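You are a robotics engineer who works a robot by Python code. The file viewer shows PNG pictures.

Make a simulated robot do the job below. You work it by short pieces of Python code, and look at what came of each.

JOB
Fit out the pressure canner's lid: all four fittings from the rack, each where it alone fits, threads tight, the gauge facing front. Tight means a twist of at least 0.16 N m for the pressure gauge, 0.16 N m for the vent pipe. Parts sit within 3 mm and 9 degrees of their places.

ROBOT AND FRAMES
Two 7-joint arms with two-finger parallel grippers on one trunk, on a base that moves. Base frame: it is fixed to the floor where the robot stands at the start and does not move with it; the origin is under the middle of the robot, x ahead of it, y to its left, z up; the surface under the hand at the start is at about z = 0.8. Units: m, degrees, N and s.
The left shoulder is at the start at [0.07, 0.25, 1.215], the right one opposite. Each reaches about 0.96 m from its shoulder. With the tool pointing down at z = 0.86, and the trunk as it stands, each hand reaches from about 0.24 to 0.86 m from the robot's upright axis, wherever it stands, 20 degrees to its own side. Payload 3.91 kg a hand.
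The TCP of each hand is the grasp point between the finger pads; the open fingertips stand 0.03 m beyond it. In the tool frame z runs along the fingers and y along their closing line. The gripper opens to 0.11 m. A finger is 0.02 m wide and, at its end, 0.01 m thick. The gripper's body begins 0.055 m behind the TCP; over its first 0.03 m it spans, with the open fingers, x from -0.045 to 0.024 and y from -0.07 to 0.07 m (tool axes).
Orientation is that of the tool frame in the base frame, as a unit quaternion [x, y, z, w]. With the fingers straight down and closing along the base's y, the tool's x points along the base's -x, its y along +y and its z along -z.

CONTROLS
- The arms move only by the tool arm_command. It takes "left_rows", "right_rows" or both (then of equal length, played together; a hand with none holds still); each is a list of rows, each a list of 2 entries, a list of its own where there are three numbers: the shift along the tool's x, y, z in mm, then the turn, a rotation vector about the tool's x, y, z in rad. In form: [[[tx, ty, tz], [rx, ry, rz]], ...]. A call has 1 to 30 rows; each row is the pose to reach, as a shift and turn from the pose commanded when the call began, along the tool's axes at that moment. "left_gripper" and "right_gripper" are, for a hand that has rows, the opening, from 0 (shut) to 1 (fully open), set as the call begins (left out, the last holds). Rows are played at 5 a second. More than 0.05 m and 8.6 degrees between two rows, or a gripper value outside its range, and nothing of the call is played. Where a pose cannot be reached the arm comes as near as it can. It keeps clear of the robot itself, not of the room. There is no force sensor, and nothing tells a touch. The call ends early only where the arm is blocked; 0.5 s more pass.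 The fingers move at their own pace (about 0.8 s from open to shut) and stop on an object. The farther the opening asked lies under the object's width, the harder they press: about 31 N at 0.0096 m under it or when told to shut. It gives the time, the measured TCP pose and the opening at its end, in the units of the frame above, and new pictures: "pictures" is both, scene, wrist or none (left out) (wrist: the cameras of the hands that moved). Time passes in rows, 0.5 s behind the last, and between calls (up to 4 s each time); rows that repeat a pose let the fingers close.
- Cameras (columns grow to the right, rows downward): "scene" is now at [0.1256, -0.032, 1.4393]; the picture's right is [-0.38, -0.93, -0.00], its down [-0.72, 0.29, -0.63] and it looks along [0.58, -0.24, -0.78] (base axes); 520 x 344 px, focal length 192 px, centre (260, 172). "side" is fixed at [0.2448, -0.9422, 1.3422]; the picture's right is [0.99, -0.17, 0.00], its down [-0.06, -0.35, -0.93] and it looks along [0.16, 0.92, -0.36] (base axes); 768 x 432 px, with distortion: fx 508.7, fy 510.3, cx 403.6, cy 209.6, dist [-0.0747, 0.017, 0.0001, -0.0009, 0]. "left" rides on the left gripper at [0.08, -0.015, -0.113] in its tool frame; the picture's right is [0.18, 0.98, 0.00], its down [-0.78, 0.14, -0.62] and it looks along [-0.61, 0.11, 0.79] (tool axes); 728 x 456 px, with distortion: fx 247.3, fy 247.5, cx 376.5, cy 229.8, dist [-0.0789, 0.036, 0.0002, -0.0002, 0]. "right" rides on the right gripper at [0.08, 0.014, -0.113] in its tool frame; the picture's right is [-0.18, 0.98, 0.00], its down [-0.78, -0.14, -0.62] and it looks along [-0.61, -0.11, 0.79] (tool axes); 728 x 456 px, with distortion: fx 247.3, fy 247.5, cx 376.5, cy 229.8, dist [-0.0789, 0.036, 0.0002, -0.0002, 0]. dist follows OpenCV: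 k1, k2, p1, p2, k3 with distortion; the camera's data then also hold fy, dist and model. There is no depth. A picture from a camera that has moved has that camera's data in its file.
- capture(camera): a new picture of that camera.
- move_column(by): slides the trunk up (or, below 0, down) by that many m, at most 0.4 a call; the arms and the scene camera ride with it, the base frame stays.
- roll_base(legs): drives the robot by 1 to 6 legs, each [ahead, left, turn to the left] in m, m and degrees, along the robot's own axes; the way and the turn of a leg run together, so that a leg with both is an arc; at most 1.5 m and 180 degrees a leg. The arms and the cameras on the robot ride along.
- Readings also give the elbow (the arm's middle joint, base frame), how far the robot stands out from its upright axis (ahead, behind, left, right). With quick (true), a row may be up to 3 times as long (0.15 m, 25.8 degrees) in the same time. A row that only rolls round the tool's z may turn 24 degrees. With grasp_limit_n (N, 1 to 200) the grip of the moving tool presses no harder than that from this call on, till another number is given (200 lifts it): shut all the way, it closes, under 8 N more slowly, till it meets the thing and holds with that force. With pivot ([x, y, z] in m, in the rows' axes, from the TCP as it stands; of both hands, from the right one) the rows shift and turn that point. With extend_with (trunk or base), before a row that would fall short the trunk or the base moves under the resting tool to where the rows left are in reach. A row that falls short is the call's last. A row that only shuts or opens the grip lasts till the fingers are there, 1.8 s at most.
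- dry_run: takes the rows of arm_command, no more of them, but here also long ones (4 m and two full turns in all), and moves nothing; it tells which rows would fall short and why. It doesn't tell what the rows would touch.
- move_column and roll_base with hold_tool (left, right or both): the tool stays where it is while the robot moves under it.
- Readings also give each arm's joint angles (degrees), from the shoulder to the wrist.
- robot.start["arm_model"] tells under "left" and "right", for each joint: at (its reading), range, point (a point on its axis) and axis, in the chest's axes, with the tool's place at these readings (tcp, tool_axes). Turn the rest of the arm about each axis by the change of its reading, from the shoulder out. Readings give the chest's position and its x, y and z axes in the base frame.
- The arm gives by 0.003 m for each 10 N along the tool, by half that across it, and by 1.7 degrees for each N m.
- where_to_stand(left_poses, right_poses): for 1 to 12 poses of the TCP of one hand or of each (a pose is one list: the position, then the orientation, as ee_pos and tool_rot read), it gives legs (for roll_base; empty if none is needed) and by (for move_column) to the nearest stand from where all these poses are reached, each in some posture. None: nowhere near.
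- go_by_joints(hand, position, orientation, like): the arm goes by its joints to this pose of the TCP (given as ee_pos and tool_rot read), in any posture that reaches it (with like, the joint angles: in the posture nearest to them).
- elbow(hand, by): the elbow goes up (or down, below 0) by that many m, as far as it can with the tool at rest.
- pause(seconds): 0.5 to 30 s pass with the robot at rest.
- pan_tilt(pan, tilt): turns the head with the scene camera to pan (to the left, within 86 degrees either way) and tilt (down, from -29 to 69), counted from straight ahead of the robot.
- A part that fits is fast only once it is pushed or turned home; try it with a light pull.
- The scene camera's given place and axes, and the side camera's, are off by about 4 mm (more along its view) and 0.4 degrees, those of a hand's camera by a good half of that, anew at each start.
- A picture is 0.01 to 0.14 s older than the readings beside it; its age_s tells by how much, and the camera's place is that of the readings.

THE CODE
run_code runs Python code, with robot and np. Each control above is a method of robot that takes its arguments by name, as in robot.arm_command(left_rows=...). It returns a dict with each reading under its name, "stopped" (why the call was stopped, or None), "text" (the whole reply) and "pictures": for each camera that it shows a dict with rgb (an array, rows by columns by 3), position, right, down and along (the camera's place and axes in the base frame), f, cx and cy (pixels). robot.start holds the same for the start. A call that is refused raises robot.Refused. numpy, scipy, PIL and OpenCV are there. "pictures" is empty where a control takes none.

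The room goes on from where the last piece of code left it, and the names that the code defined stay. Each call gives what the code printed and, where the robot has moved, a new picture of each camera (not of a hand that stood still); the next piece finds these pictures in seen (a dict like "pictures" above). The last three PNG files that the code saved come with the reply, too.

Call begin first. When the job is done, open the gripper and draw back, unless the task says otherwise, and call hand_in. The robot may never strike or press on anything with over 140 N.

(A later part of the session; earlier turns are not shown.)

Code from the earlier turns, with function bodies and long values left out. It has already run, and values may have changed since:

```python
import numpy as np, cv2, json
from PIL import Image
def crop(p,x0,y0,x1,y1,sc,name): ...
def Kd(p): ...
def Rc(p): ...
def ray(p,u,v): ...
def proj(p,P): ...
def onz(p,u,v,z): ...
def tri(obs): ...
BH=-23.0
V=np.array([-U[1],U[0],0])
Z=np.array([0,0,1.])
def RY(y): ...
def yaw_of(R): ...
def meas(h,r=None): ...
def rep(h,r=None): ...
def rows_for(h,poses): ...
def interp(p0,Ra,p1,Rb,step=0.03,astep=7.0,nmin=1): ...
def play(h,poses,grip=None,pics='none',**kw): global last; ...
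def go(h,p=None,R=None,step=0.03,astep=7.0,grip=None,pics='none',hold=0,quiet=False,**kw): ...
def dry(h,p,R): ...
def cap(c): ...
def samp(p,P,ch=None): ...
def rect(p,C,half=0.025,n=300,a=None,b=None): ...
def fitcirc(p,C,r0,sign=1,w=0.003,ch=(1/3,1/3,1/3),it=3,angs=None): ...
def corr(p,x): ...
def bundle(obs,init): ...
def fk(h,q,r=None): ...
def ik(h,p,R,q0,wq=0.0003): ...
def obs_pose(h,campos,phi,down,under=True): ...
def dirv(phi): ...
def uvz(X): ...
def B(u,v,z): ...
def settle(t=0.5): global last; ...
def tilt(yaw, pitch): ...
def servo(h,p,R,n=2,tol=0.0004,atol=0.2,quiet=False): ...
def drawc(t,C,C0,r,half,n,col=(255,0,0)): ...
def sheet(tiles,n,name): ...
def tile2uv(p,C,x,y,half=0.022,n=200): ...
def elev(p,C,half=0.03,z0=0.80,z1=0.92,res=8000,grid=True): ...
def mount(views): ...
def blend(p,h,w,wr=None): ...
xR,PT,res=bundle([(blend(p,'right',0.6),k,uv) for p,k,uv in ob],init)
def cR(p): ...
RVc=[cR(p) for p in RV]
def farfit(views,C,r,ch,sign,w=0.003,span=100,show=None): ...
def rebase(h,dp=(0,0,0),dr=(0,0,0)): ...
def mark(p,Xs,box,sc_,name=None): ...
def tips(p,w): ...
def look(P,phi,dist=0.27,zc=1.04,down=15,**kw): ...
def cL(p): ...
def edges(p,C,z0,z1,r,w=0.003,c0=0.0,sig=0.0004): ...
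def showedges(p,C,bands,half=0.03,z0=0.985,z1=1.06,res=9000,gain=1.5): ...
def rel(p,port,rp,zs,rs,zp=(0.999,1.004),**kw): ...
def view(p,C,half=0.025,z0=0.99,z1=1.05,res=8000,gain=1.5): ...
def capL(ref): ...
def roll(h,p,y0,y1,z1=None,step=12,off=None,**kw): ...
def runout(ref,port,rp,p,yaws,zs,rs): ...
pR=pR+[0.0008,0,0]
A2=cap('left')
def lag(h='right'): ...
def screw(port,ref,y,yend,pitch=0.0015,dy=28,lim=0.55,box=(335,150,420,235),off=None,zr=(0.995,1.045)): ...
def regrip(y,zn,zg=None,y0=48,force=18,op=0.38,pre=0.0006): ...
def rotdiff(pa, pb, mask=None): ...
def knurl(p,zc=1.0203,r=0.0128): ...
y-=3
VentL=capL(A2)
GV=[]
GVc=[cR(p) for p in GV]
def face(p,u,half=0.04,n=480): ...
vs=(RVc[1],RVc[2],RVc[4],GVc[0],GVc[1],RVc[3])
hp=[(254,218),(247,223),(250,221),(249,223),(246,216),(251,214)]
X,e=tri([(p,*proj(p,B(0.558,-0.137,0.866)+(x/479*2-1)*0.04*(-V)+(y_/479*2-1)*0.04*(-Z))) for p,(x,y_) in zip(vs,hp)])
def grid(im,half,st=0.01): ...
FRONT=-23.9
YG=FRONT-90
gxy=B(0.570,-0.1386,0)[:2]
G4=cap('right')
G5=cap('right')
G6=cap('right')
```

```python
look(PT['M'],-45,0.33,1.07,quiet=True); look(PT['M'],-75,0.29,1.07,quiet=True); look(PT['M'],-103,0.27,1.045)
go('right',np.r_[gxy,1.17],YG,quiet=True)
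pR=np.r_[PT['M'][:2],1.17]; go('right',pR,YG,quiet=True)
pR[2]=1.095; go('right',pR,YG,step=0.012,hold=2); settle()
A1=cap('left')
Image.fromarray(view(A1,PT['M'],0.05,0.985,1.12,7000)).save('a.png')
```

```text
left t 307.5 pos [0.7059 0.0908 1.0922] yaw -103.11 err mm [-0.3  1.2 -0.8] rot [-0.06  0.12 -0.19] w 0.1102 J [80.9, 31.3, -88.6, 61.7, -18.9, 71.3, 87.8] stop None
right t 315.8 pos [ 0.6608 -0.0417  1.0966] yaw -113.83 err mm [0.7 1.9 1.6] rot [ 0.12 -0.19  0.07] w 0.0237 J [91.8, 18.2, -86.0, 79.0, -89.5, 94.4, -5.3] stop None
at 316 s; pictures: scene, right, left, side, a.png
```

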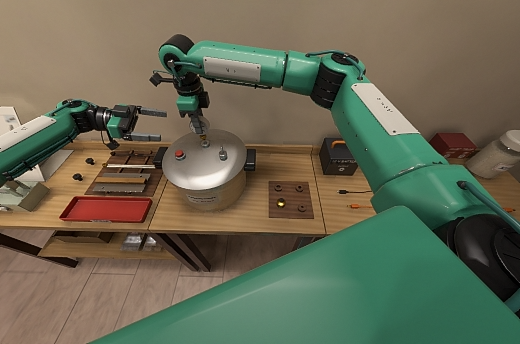

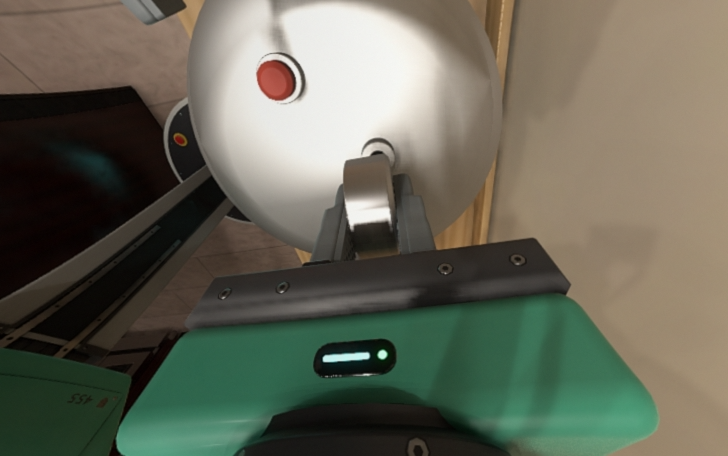

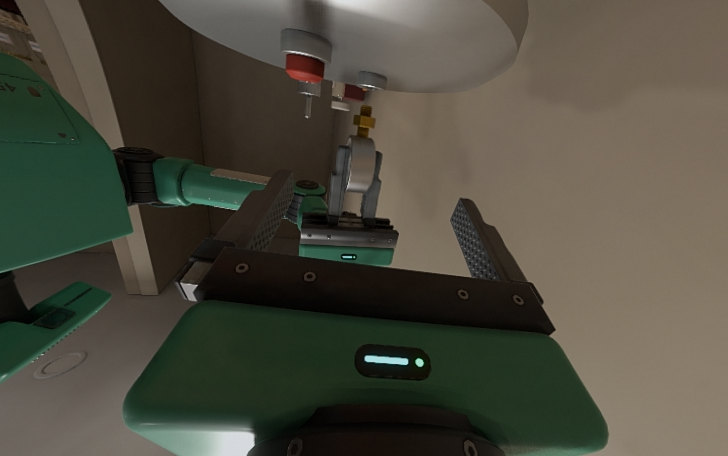

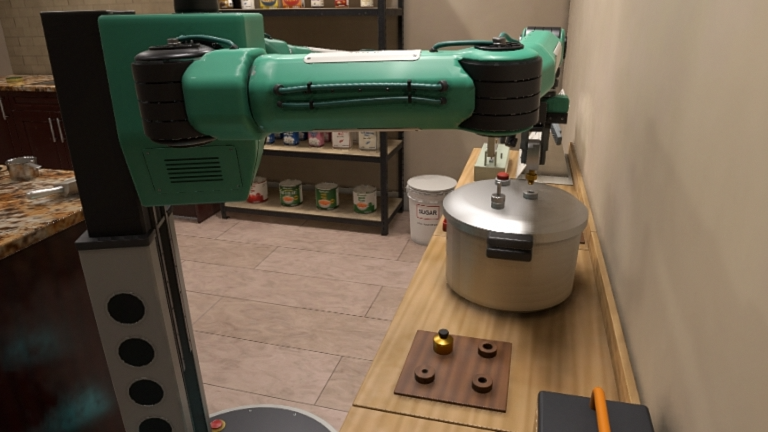

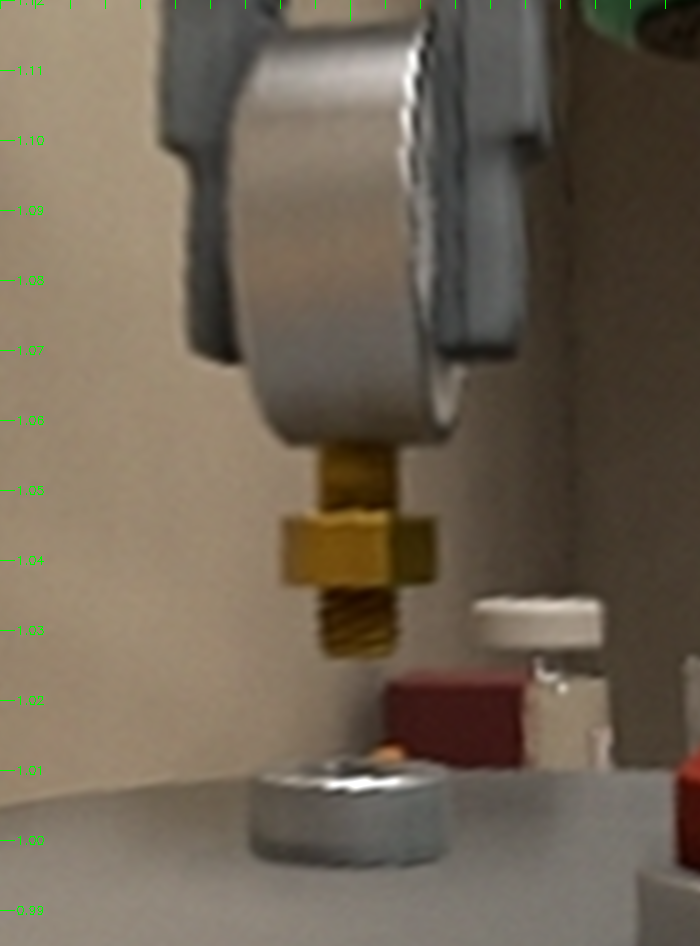

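```python
T,x,a=runout(A1,PT['M'],0.0142,pR,[YG,-160,-204,-250,-70,-24,20],(1.029,1.034),0.0057)
sheet(T,4,'a.png'); y=20
```

```text
band 0.999-1.004 centre -0.52 width 28.00
  band 1.029-1.034 centre 1.18 width 11.20
  offset along [-0.9742  0.2257] 1.70 mm
right t 316.3 pos [ 0.6608 -0.0418  1.0967] yaw -113.83 err mm [0.7 1.8 1.7] rot [ 0.12 -0.19  0.07] w 0.0237 J [91.8, 18.2, -86.0, 79.0, -89.5, 94.4, -5.3] stop None
  band 0.999-1.004 centre -0.40 width 28.30
  band 1.029-1.034 centre 2.00 width 11.10
  offset along [-0.9742  0.2257] 2.40 mm
right t 317.9 pos [ 0.6608 -0.042   1.0967] yaw -159.72 err mm [0.7 1.6 1.7] rot [-0.04  0.23  0.28] w 0.0237 J [91.8, 18.0, -86.0, 78.7, -89.3, 94.7, 40.4] stop None
  band 0.999-1.004 centre 1.68 width 31.35
  band 1.029-1.034 centre 1.95 width 11.15
  offset along [-0.9742  0.2257] 0.27 mm
right t 319.4 pos [ 0.6603 -0.042   1.0959] yaw 155.87 err mm [0.2 1.6 0.9] rot [ 0.14  0.09 -0.13] w 0.0237 J [91.8, 18.2, -85.9, 78.9, -89.4, 94.6, 84.9] stop None
  band 0.999-1.004 centre -0.32 width 28.45
  band 1.029-1.034 centre 1.35 width 11.25
  offset along [-0.9742  0.2257] 1.67 mm
right t 321.0 pos [ 0.6606 -0.0416  1.0954] yaw 110.11 err mm [0.5 2.  0.4] rot [0.04 0.25 0.11] w 0.0237 J [91.7, 18.0, -86.0, 78.6, -89.3, 94.7, 130.5] stop None
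  band 0.999-1.004 centre -0.30 width 28.60
  band 1.029-1.034 centre -0.05 width 11.15
  offset along [-0.9742  0.2257] 0.25 mm
right t 325.9 pos [ 0.6613 -0.0421  1.0949] yaw -70.05 err mm [ 1.2  1.5 -0.1] rot [-0.07 -0.09 -0.05] w 0.0237 J [91.3, 18.1, -85.3, 78.8, -90.1, 95.1, -49.3] stop None
  band 0.999-1.004 centre -0.35 width 28.60
  band 1.029-1.034 centre -0.50 width 11.10
  offset along [-0.9742  0.2257] -0.15 mm
right t 327.4 pos [ 0.6616 -0.0416  1.095 ] yaw -23.90 err mm [1.5 2.  0. ] rot [-0.09  0.14  0.1 ] w 0.0237 J [91.2, 17.8, -85.2, 78.4, -90.0, 95.4, -95.5] stop None
  band 0.999-1.004 centre -0.32 width 28.40
  band 1.029-1.034 centre -0.42 width 11.30
  offset along [-0.9742  0.2257] -0.10 mm
right t 328.9 pos [ 0.6615 -0.042   1.0952] yaw 20.28 err mm [1.4 1.6 0.2] rot [0.   0.   0.28] w 0.0237 J [91.2, 18.0, -85.0, 78.7, -90.2, 95.3, -139.6] stop None
centre offset, tool x, tool y (mm) [ 0.7871 -0.8915 -0.3795] res [-0.3724 -0.6587  1.3152 -0.7199  0.369   0.1339 -0.0672]
at 329 s; pictures: scene, right, side, a.png
```

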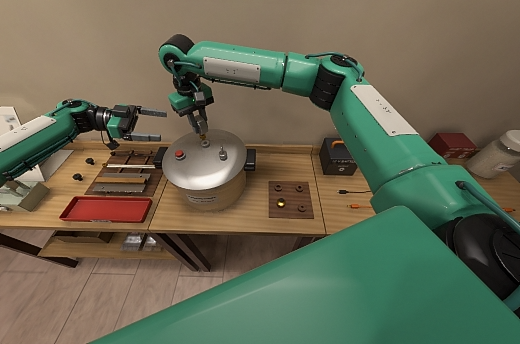

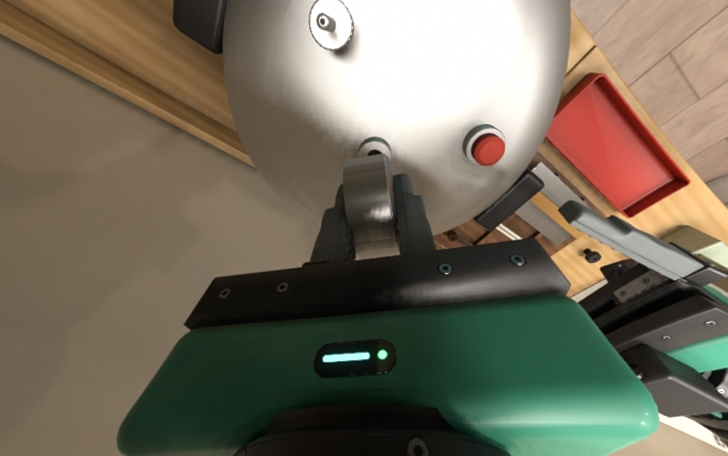

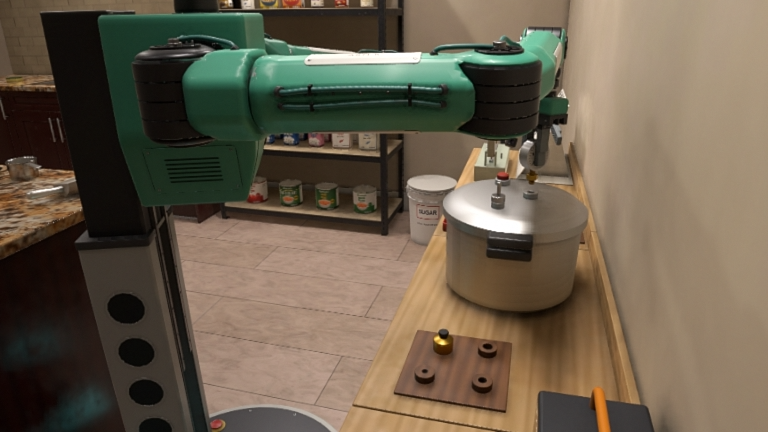

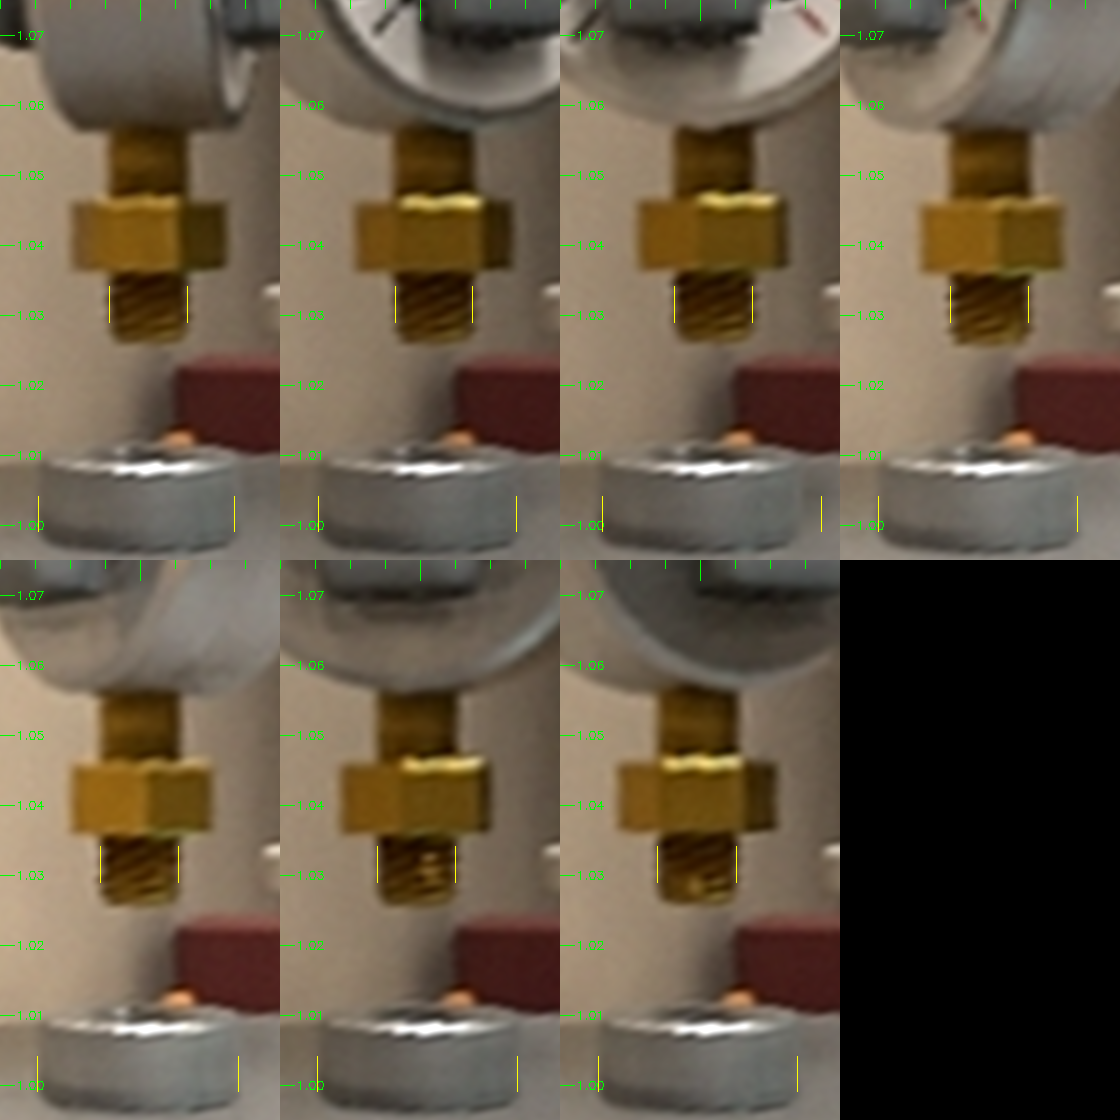

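```python
yaws=[YG,-160,-204,-250,-70,-24,20]; D=np.array([1.18,2.00,1.95,1.35,-0.05,-0.50,-0.42])+0.33
A=np.array([[1,a@RY(q).apply([1,0,0]),a@RY(q).apply([0,1,0])] for q in yaws]); x=np.linalg.lstsq(A,D,rcond=None)[0]; print(x,A@x-D)
OFF=x[1:]/1000
pR=pR-a*x[0]/1000+np.array([-0.00023,-0.00097,0])*1.5
roll('right',pR,20,YG,step=10,off=OFF); y=YG
def at(p,y,off): return p-RY(y).apply([off[0],off[1],0])
pR[2]=1.082; go('right',at(pR,y,OFF),y,step=0.004,hold=2); settle()
im1,d1,a1=rel(capL(A1),PT['M'],0.0142,(1.016,1.021),0.0057,half=0.022,z0=0.995,z1=1.05,res=12000)
look(PT['M'],-70,0.30,1.07,quiet=True); look(PT['M'],-38,0.28,1.05); rep('right')
A2=cap('left'); im2,d2,a2=rel(A2,PT['M'],0.0142,(1.016,1.021),0.0057,half=0.022,z0=0.995,z1=1.05,res=12000)
print(np.linalg.solve(np.array([a1[:2],a2[:2]]),[d1,d2])*1000)
sheet([im1,im2],2,'a.png')
```

```text
[ 1.064  -1.3384 -0.1219] [-0.0742 -0.0776  0.0748  0.0116  0.1564 -0.0568 -0.0344]
right t 333.7 pos [ 0.6615 -0.0433  1.0834] yaw -113.51 err mm [0.1 0.8 1.4] rot [0.1  0.06 0.39] w 0.0237 J [89.9, 18.1, -85.0, 78.7, -91.3, 94.7, -5.9] stop None
  band 0.999-1.004 centre -0.70 width 27.80
  band 1.016-1.021 centre -0.97 width 10.95
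  offset along [-0.9742  0.2257] -0.28 mm
left t 339.2 pos [0.5516 0.0613 1.0975] yaw -37.87 err mm [ 0.6  0.6 -0.5] rot [-0.06  0.41 -0.1 ] w 0.1102 J [104.2, 42.4, -123.8, 131.6, -10.5, -47.6, 110.3] stop None
right t 339.7 pos [ 0.661  -0.0424  1.0826] yaw -113.51 err mm [-0.4  1.7  0.6] rot [-0.06  0.1   0.39] w 0.0237 J [90.7, 18.0, -86.3, 78.4, -90.2, 93.9, -6.0] stop None
  band 0.999-1.004 centre -0.85 width 28.60
  band 1.016-1.021 centre -0.85 width 11.00
  offset along [-0.6181 -0.7861] -0.00 mm
[ 0.2388 -0.1877]
at 340 s; pictures: scene, right, left, side, a.png
```

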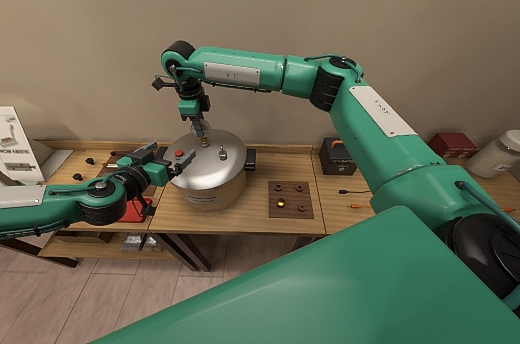

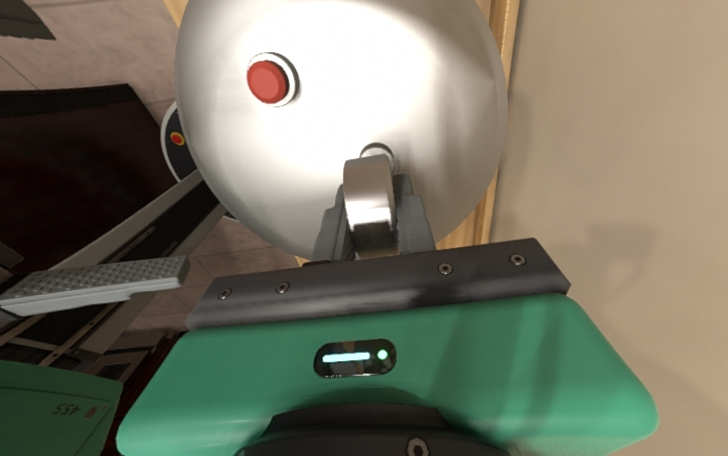

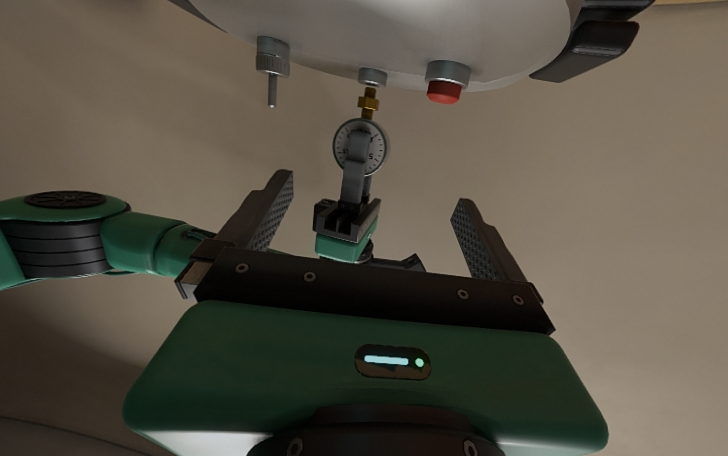

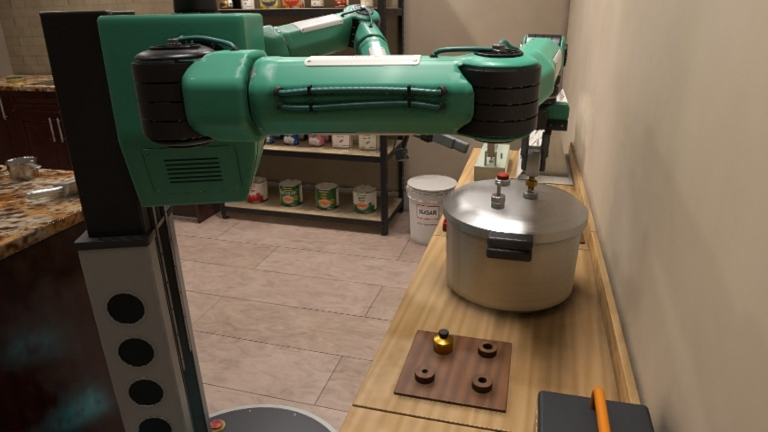

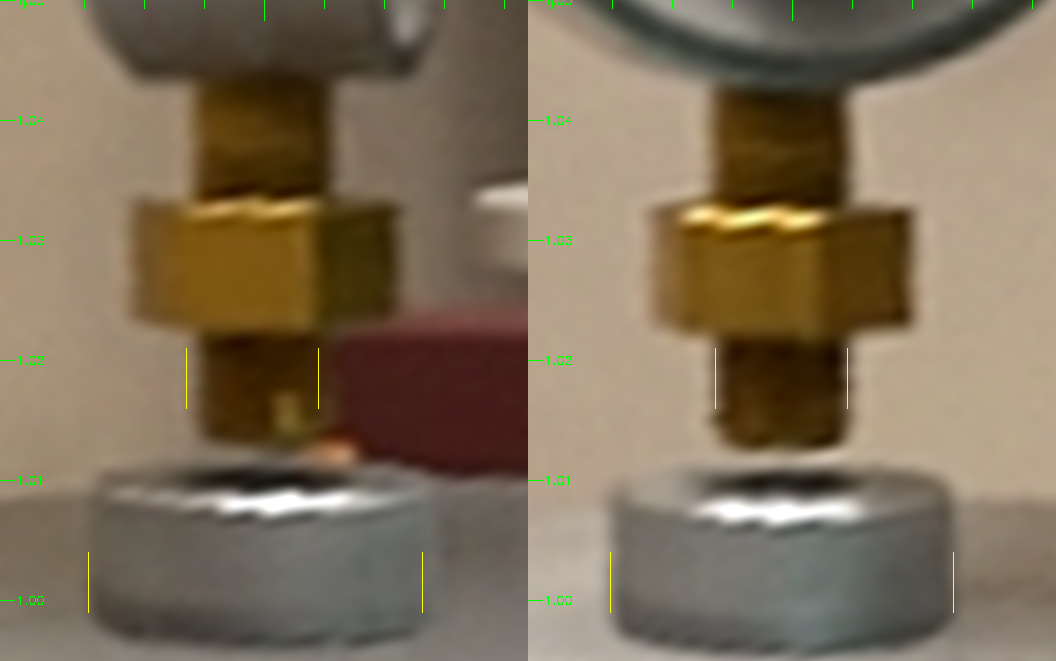

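```python
pR[:2]+=[0.0002,-0.0002]
T=[]
for z in (1.079,1.077,1.075,1.0735,1.0725,1.0715):
    pR[2]=z; go('right',at(pR,y,OFF),y,step=0.001,hold=1); T.append(view(capL(A2),PT['M'],0.02,0.995,1.045,10000))
sheet(T,3,'a.png')
```

```text
right t 340.8 pos [ 0.6628 -0.0439  1.0789] yaw -113.51 err mm [ 1.2  0.4 -0.1] rot [-0.06  0.1   0.39] w 0.0237 J [90.5, 18.0, -86.4, 78.3, -90.4, 93.7, -6.2] stop None
right t 341.7 pos [ 0.6615 -0.0428  1.0774] yaw -113.51 err mm [-0.1  1.5  0.4] rot [0.1  0.06 0.39] w 0.0237 J [90.4, 18.0, -86.5, 78.4, -90.5, 93.5, -6.1] stop None
right t 342.6 pos [ 0.6606 -0.0423  1.0756] yaw -113.51 err mm [-1.   2.   0.6] rot [-0.06  0.1   0.39] w 0.0237 J [90.2, 18.0, -86.5, 78.4, -90.6, 93.4, -6.1] stop None
right t 343.3 pos [ 0.6608 -0.0433  1.0737] yaw -113.51 err mm [-0.8  1.   0.2] rot [-0.1  -0.06  0.39] w 0.0238 J [90.1, 18.0, -86.7, 78.5, -90.8, 93.3, -6.0] stop None
right t 343.8 pos [ 0.6608 -0.0433  1.0737] yaw -113.51 err mm [-0.8  1.   1.2] rot [-0.1  -0.06  0.39] w 0.0237 J [90.1, 18.0, -86.7, 78.5, -90.8, 93.2, -6.0] stop None
right t 344.5 pos [ 0.6608 -0.0433  1.0737] yaw -113.51 err mm [-0.8  1.   2.2] rot [-0.1  -0.06  0.39] w 0.0237 J [90.1, 18.0, -86.7, 78.5, -90.8, 93.2, -6.0] stop None
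at 345 s; pictures: scene, right, side, a.png
```

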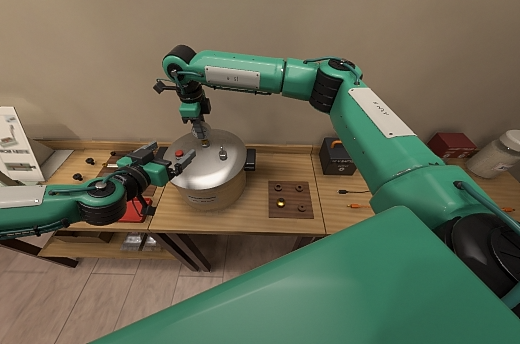

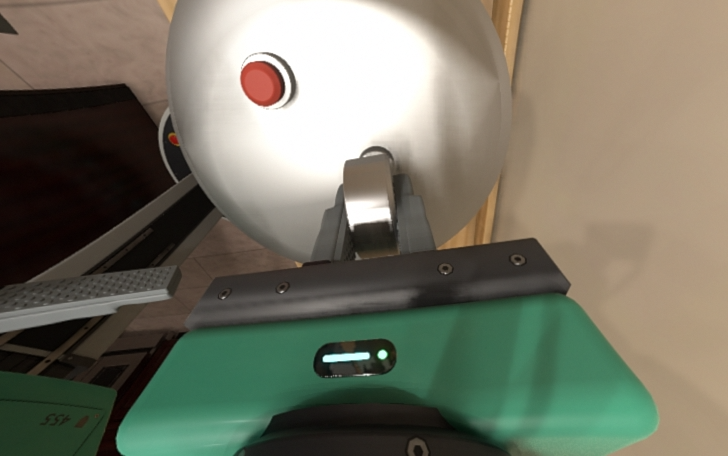

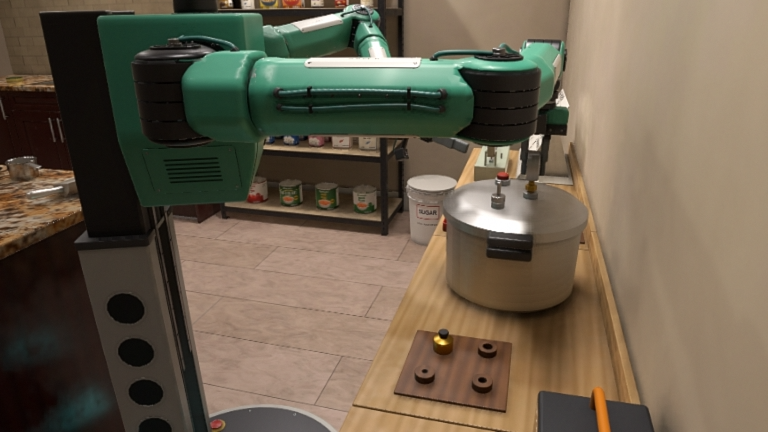

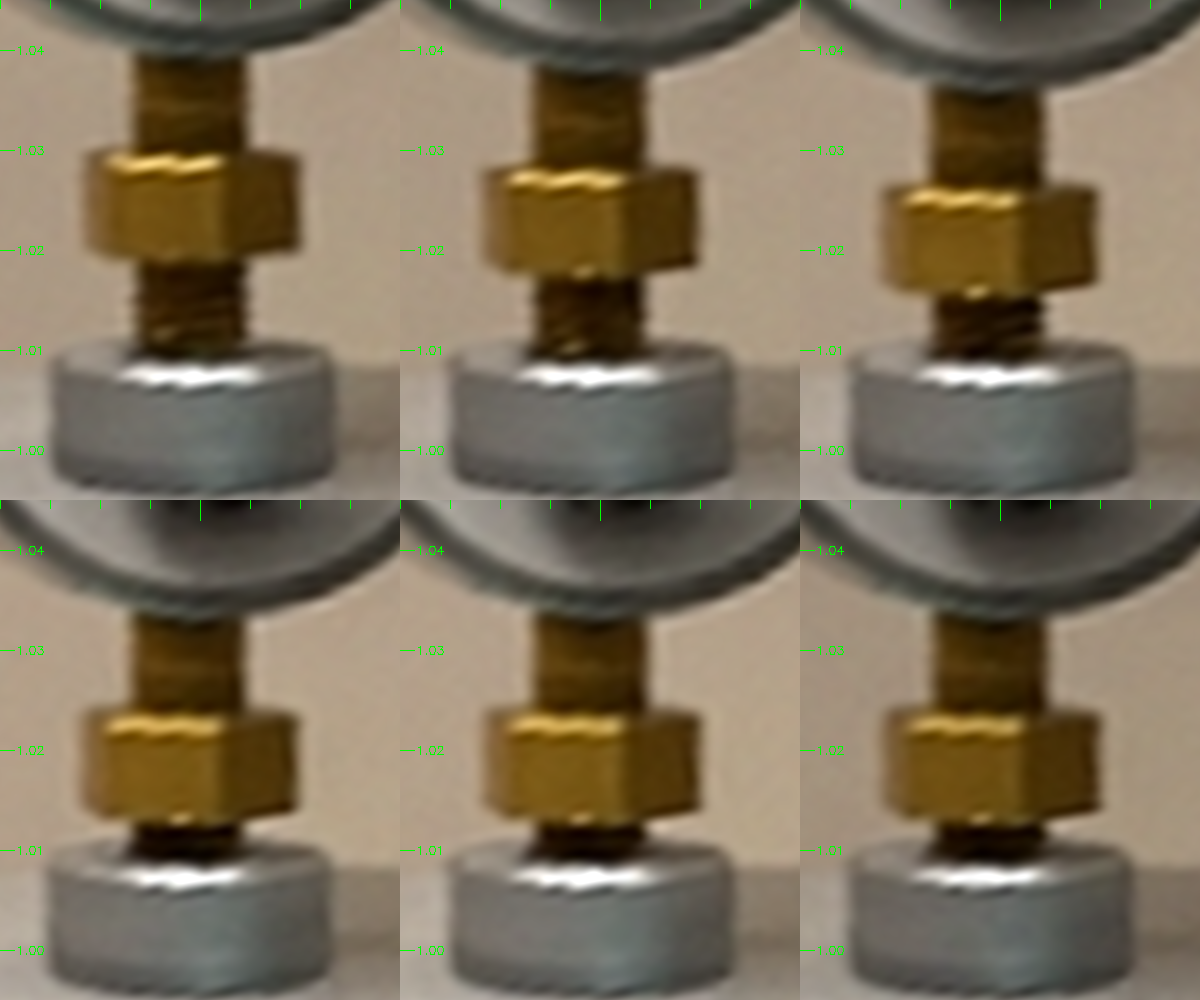

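```python
pR[2]=1.0720; go('right',at(pR,y,OFF),y,grip=0.0,hold=2,grasp_limit_n=20)
y,RW=screw(PT['M'],A2,y,YG-150,dy=25,lim=0.7,off=OFF,box=(300,120,450,270)); TURN=YG-y
```

```text
right t 345.2 pos [ 0.6608 -0.0433  1.0737] yaw -113.99 err mm [-0.8  1.   1.7] rot [ 0.    0.   -0.09] w 0.0238 J [90.1, 18.0, -86.7, 78.5, -90.8, 93.2, -5.6] stop None
-138.9 z 1.0719 lag 0.23 [-0.8567  1.0956  1.7042] 0.0238 18.9 1.2454
-163.9 z 1.0718 lag -0.00 [0.5124 0.6296 1.0083] 0.0238 44.1 1.2461
-188.9 z 1.0717 lag 0.18 [0.6287 0.8111 1.0125] 0.0238 68.9 1.2439
-213.9 z 1.0716 lag 0.18 [-0.2108  1.7312  0.8167] 0.0238 94.0 1.2418
-238.9 z 1.0715 lag -0.02 [-0.0549  1.8925  0.8208] 0.0238 119.3 1.2413
-263.9 z 1.0714 lag 0.06 [-0.2889  1.2273  1.825 ] 0.0238 144.3 1.2406
at 353 s; pictures: scene, right, side, a.png, b.png
```

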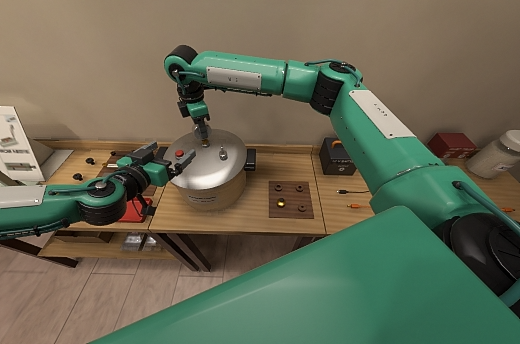

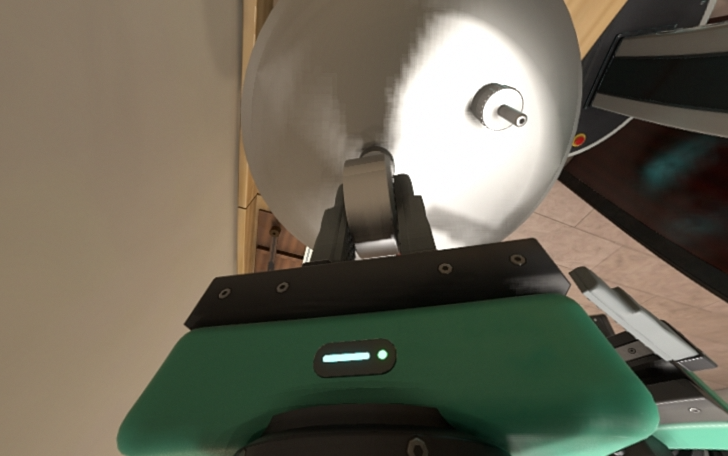

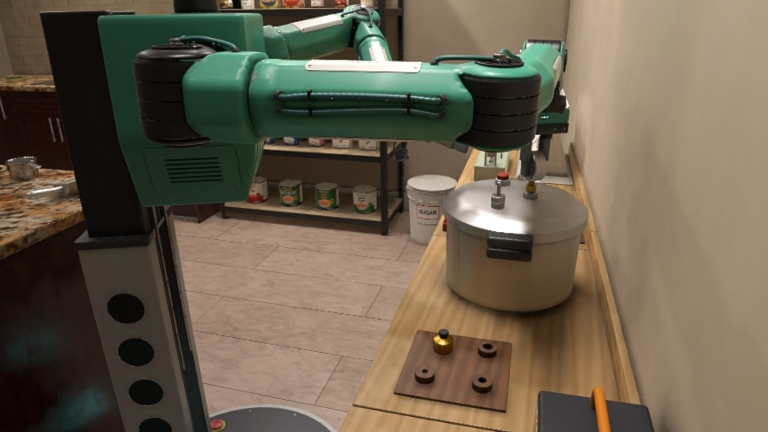

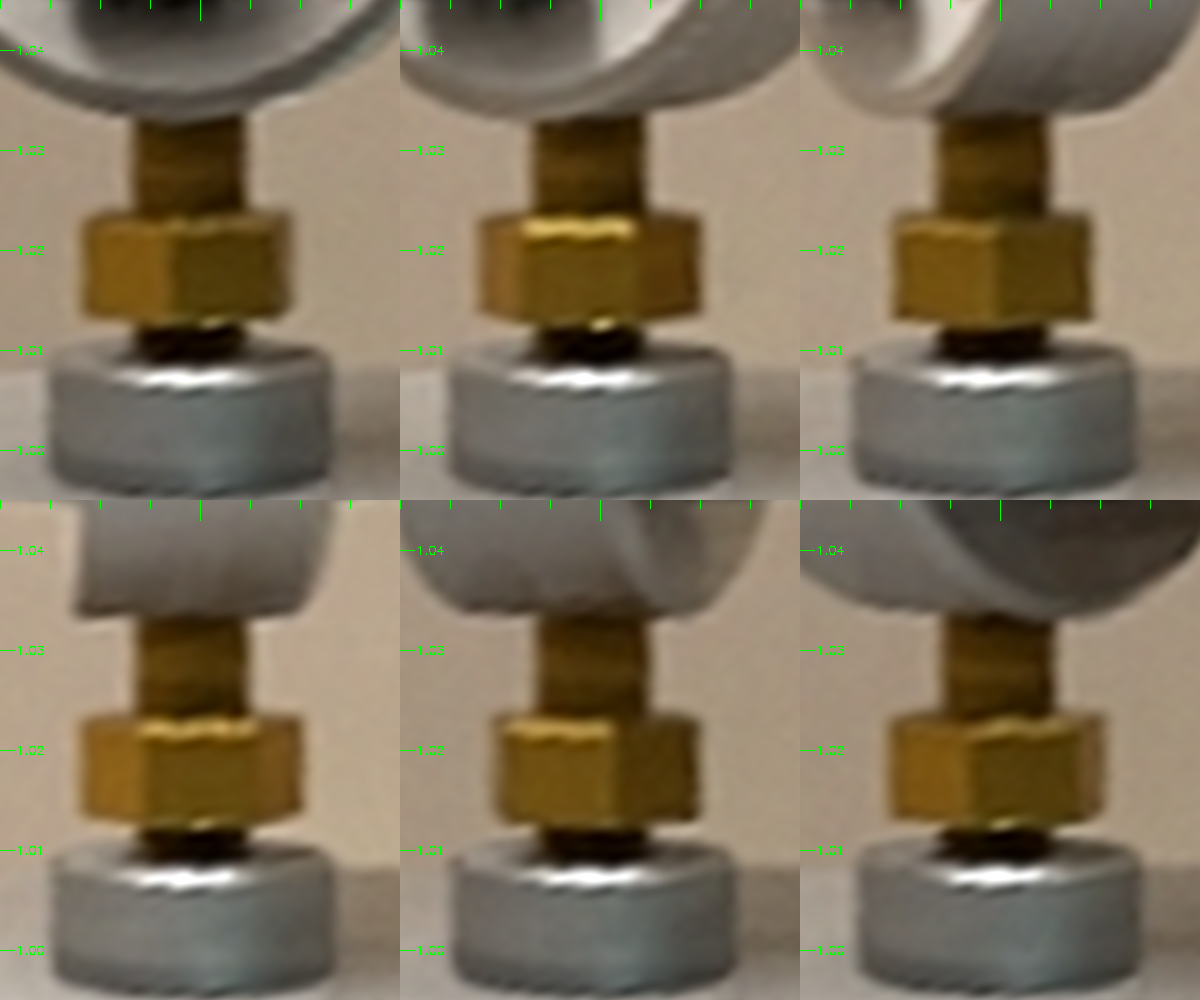

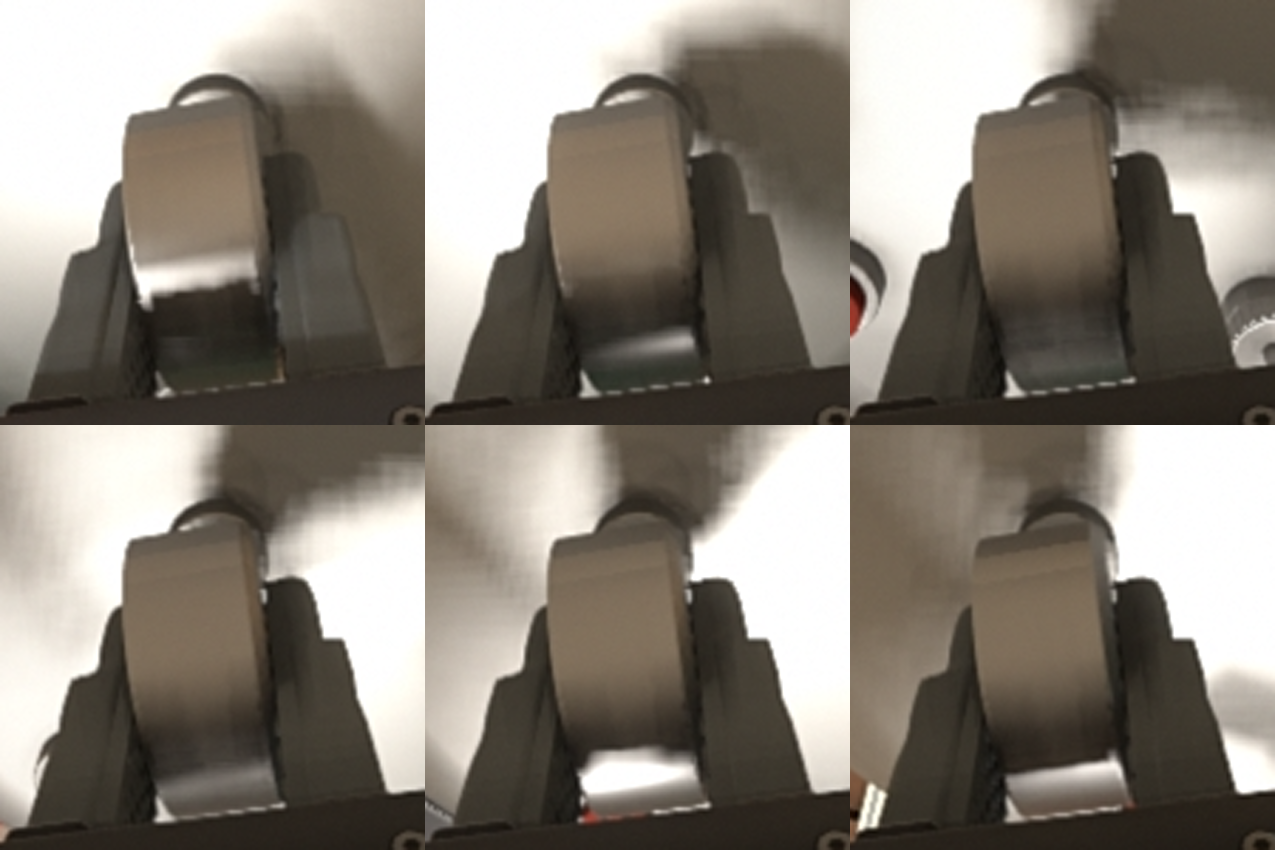

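```python
T=[]
for z in (1.0727,1.0742,1.0727):
    pR[2]=z; go('right',at(pR,y,OFF),y,step=0.001,hold=1); T.append(view(capL(A2),PT['M'],0.02,0.995,1.045,10000))
sheet(T,3,'a.png')
```

```text
right t 353.8 pos [ 0.6607 -0.0456  1.0732] yaw 96.16 err mm [-0.3  1.2  0.5] rot [0.   0.   0.06] w 0.0238 J [89.1, 18.4, -85.2, 78.9, -91.9, 94.0, 144.3] stop None
right t 354.5 pos [ 0.6607 -0.0456  1.0732] yaw 96.16 err mm [-0.3  1.2 -1. ] rot [0.   0.   0.06] w 0.0238 J [89.1, 18.4, -85.2, 79.0, -91.8, 94.0, 144.4] stop None
right t 355.2 pos [ 0.6607 -0.0456  1.0732] yaw 96.16 err mm [-0.3  1.2  0.5] rot [0.   0.   0.06] w 0.0238 J [89.1, 18.4, -85.2, 79.0, -91.9, 94.0, 144.3] stop None
at 355 s; pictures: scene, side, a.png
```

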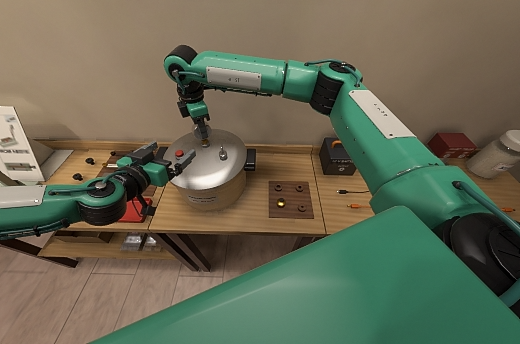

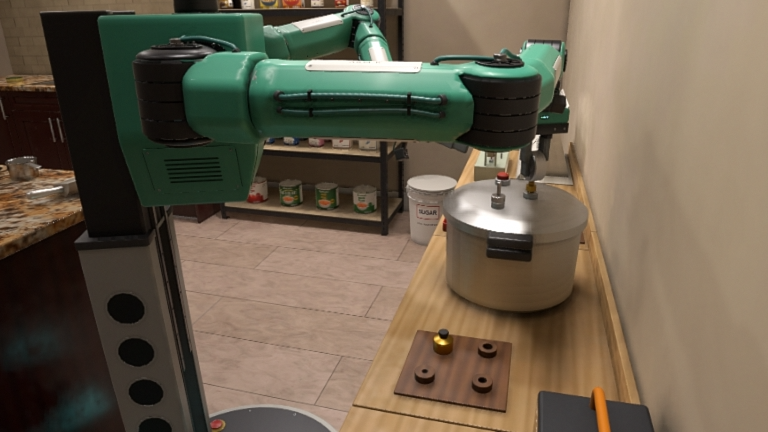

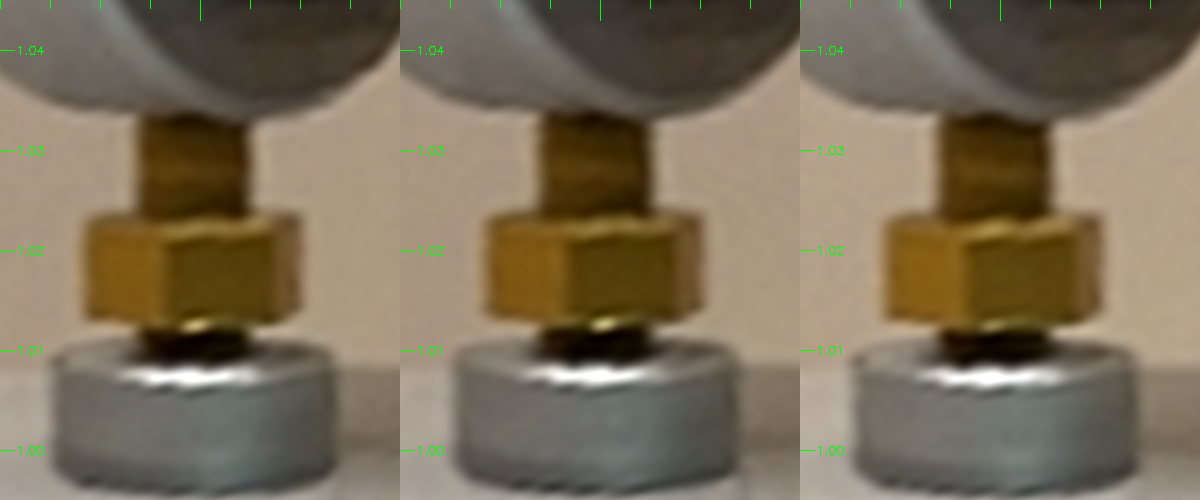

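```python
def gregrip(y,back=180,force=18):
    go('right',grip=0.76,hold=4,quiet=True)
    go('right',pR,y,quiet=True)
    roll('right',pR,y,y+back,step=12); y+=back
    Pq=cap('right')
    go('right',grip=0.0,hold=8,grasp_limit_n=force)
    return y,Pq
y,Pq=gregrip(y); y0=y
pR[2]-=0.0004
y,RW=screw(PT['M'],A2,y,y-180,dy=30,lim=0.7,box=(300,120,450,270)); TURN+=y0-y; print(TURN)
Image.fromarray(Pq['rgb']).save('b.png')
```

```text
right t 364.8 pos [ 0.6612 -0.0451  1.0745] yaw -83.84 err mm [0.2 0.4 1.8] rot [0.16 0.01 0.06] w 0.0237 J [89.7, 18.3, -86.1, 78.9, -91.3, 93.6, -35.6] stop None
-113.89999999999998 z 1.0722 lag 0.33 [-0.868   0.3836  1.225 ] 0.0237 -5.9 1.243
-143.89999999999998 z 1.0721 lag -0.21 [-1.268   0.7836  1.25  ] 0.0237 24.4 1.2387
-173.89999999999998 z 1.0719 lag -0.14 [-0.968   1.9836  1.275 ] 0.0237 54.5 1.2394
-203.89999999999998 z 1.0718 lag -0.00 [-2.368   3.0836  1.2   ] 0.0237 84.5 1.2349
-233.89999999999998 z 1.0717 lag 0.05 [-1.968   3.5836  1.225 ] 0.0237 114.2 1.2389
-263.9 z 1.0716 lag 0.22 [-0.068   2.5836  0.35  ] 0.0237 144.2 1.2347
330.0
at 373 s; pictures: scene, side, a.png, b.png
```

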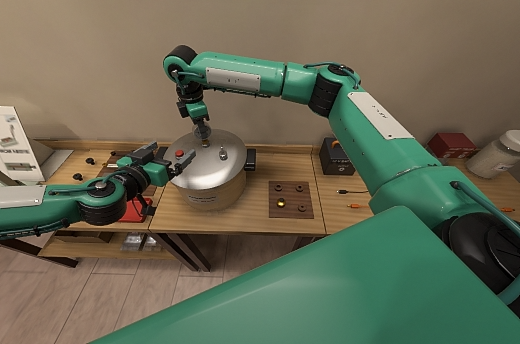

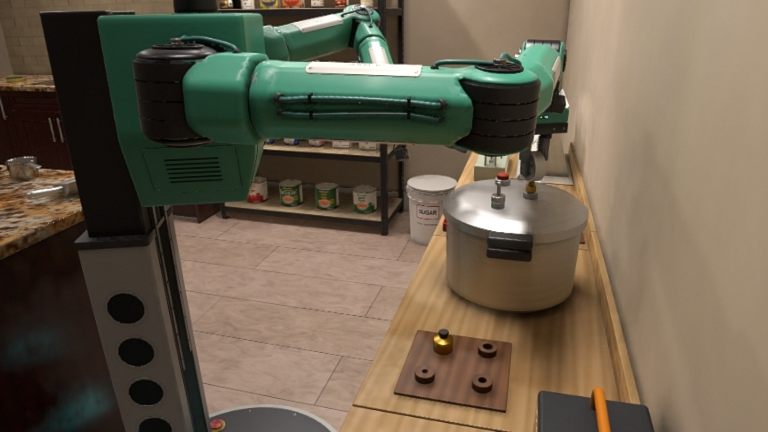

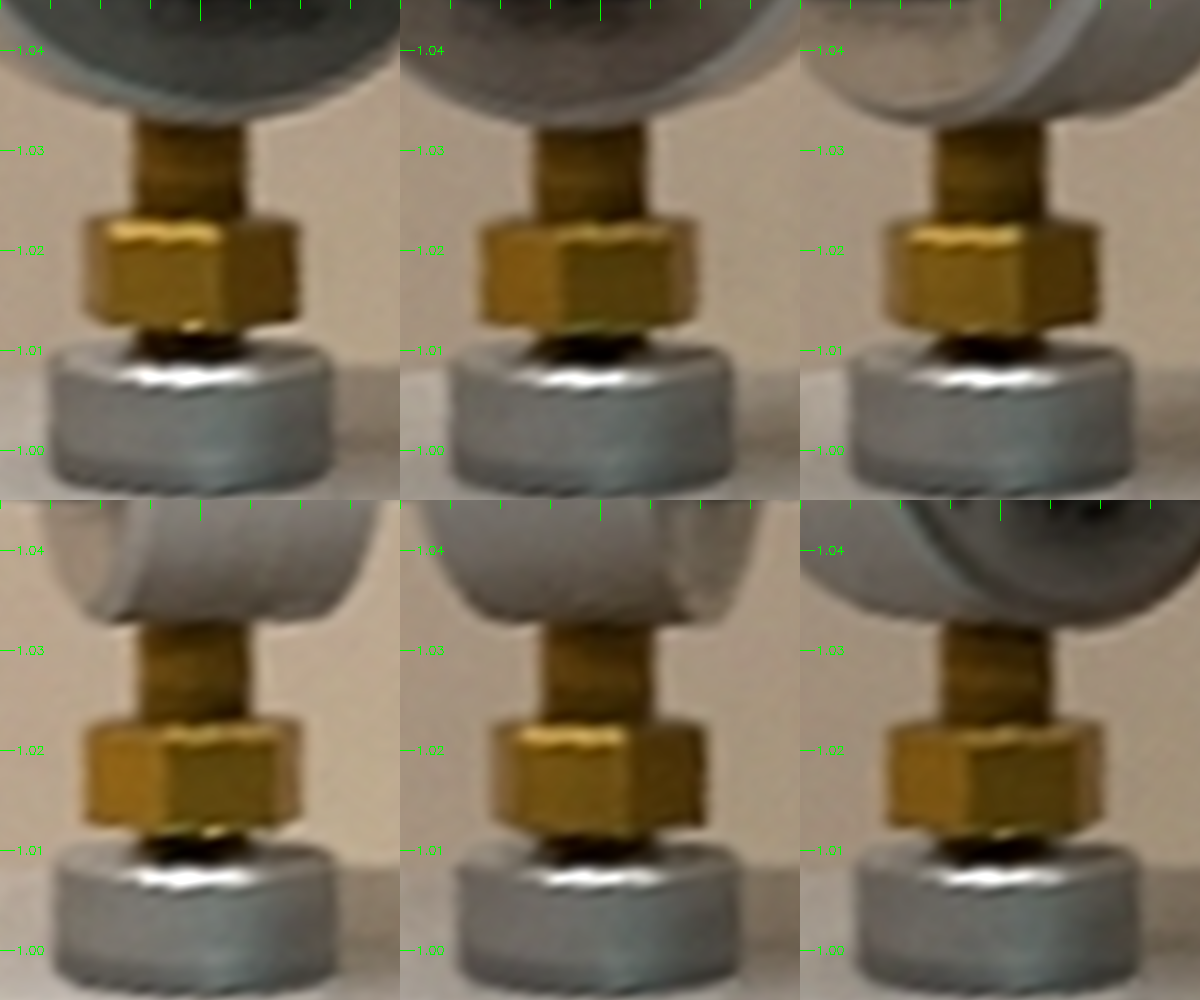

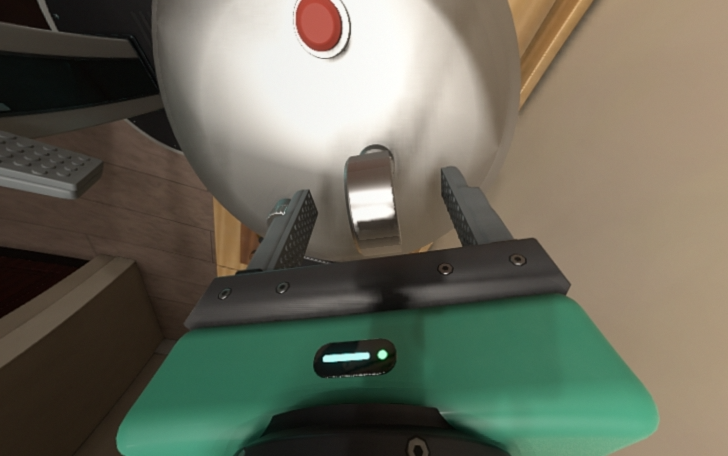

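```python
pR[:2]+=[-0.0006,0.0007]
for k in range(3):
    pR[2]+=0.0004
    y,Pq=gregrip(y); y0=y
    pR[2]-=0.0004
    y,RW=screw(PT['M'],A2,y,y-180,dy=30,lim=0.7,box=(300,120,450,270)); TURN+=y0-y; print('TURN',TURN)
    if y0-y<179: break
```

```text
right t 382.3 pos [ 0.6611 -0.0444  1.0722] yaw -83.68 err mm [0.7 0.4 0.2] rot [-0.16 -0.01  0.22] w 0.0237 J [89.2, 18.2, -85.6, 78.9, -91.9, 94.0, -35.7] stop None
-113.89999999999998 z 1.0714 lag 0.23 [0.632  0.4836 0.675 ] 0.0237 -5.9 1.2376
-143.89999999999998 z 1.0713 lag 0.26 [0.632  0.4836 0.6   ] 0.0237 24.1 1.2377
-173.89999999999998 z 1.0712 lag 0.20 [0.532  0.5836 0.625 ] 0.0237 54.1 1.2353
-203.89999999999998 z 1.0711 lag 0.11 [0.632  0.6836 0.65  ] 0.0237 84.2 1.2343
-233.89999999999998 z 1.0709 lag 0.15 [0.132  1.5836 1.375 ] 0.0237 114.1 1.2318
-263.9 z 1.0708 lag 0.22 [0.232  1.5836 1.4   ] 0.0237 144.2 1.2285
TURN 510.0
right t 399.4 pos [ 0.6605 -0.0442  1.0731] yaw -83.68 err mm [0.1 0.6 1.9] rot [0.   0.   0.22] w 0.0236 J [88.9, 18.2, -85.0, 78.8, -92.1, 94.2, -35.8] stop None
-113.89999999999998 z 1.0707 lag 0.07 [0.232  0.5836 2.325 ] 0.0236 -5.8 1.2371
-143.89999999999998 z 1.0706 lag 0.26 [0.332  0.4836 2.35  ] 0.0236 24.1 1.2336
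-173.89999999999998 z 1.0704 lag -0.03 [0.432  0.2836 2.275 ] 0.0236 54.4 1.2304
-203.89999999999998 z 1.0703 lag 0.25 [0.432  0.1836 2.3   ] 0.0236 84.1 1.2286
-233.89999999999998 z 1.0702 lag 0.15 [1.232  0.5836 1.125 ] 0.0236 114.2 1.2289
-263.9 z 1.0701 lag -0.02 [1.032  0.4836 1.15  ] 0.0236 144.3 1.2262
TURN 690.0
right t 417.1 pos [ 0.6605 -0.0423  1.0719] yaw -83.68 err mm [0.1 2.5 1.4] rot [0.32 0.02 0.22] w 0.0239 J [88.6, 18.2, -84.7, 78.9, -92.4, 94.2, -35.9] stop None
-113.89999999999998 z 1.0699 lag 0.07 [0.432  2.4836 1.775 ] 0.0239 -5.6 1.2358
-143.89999999999998 z 1.0698 lag 0.37 [1.432  1.1836 1.2   ] 0.0239 24.0 1.2322
-173.89999999999998 z 1.0697 lag 0.09 [1.532  0.8836 1.225 ] 0.0239 54.3 1.2338
-203.89999999999998 z 1.0696 lag 0.13 [0.432  1.1836 1.65  ] 0.0239 84.3 1.2299
-233.89999999999998 z 1.0694 lag 0.15 [0.232  0.9836 1.675 ] 0.0239 114.1 1.2219
-263.9 z 1.0693 lag 0.22 [ 0.432  -0.1164  1.9   ] 0.0239 144.1 1.2246
TURN 870.0
at 425 s; pictures: scene, side, a.png, b.png
```

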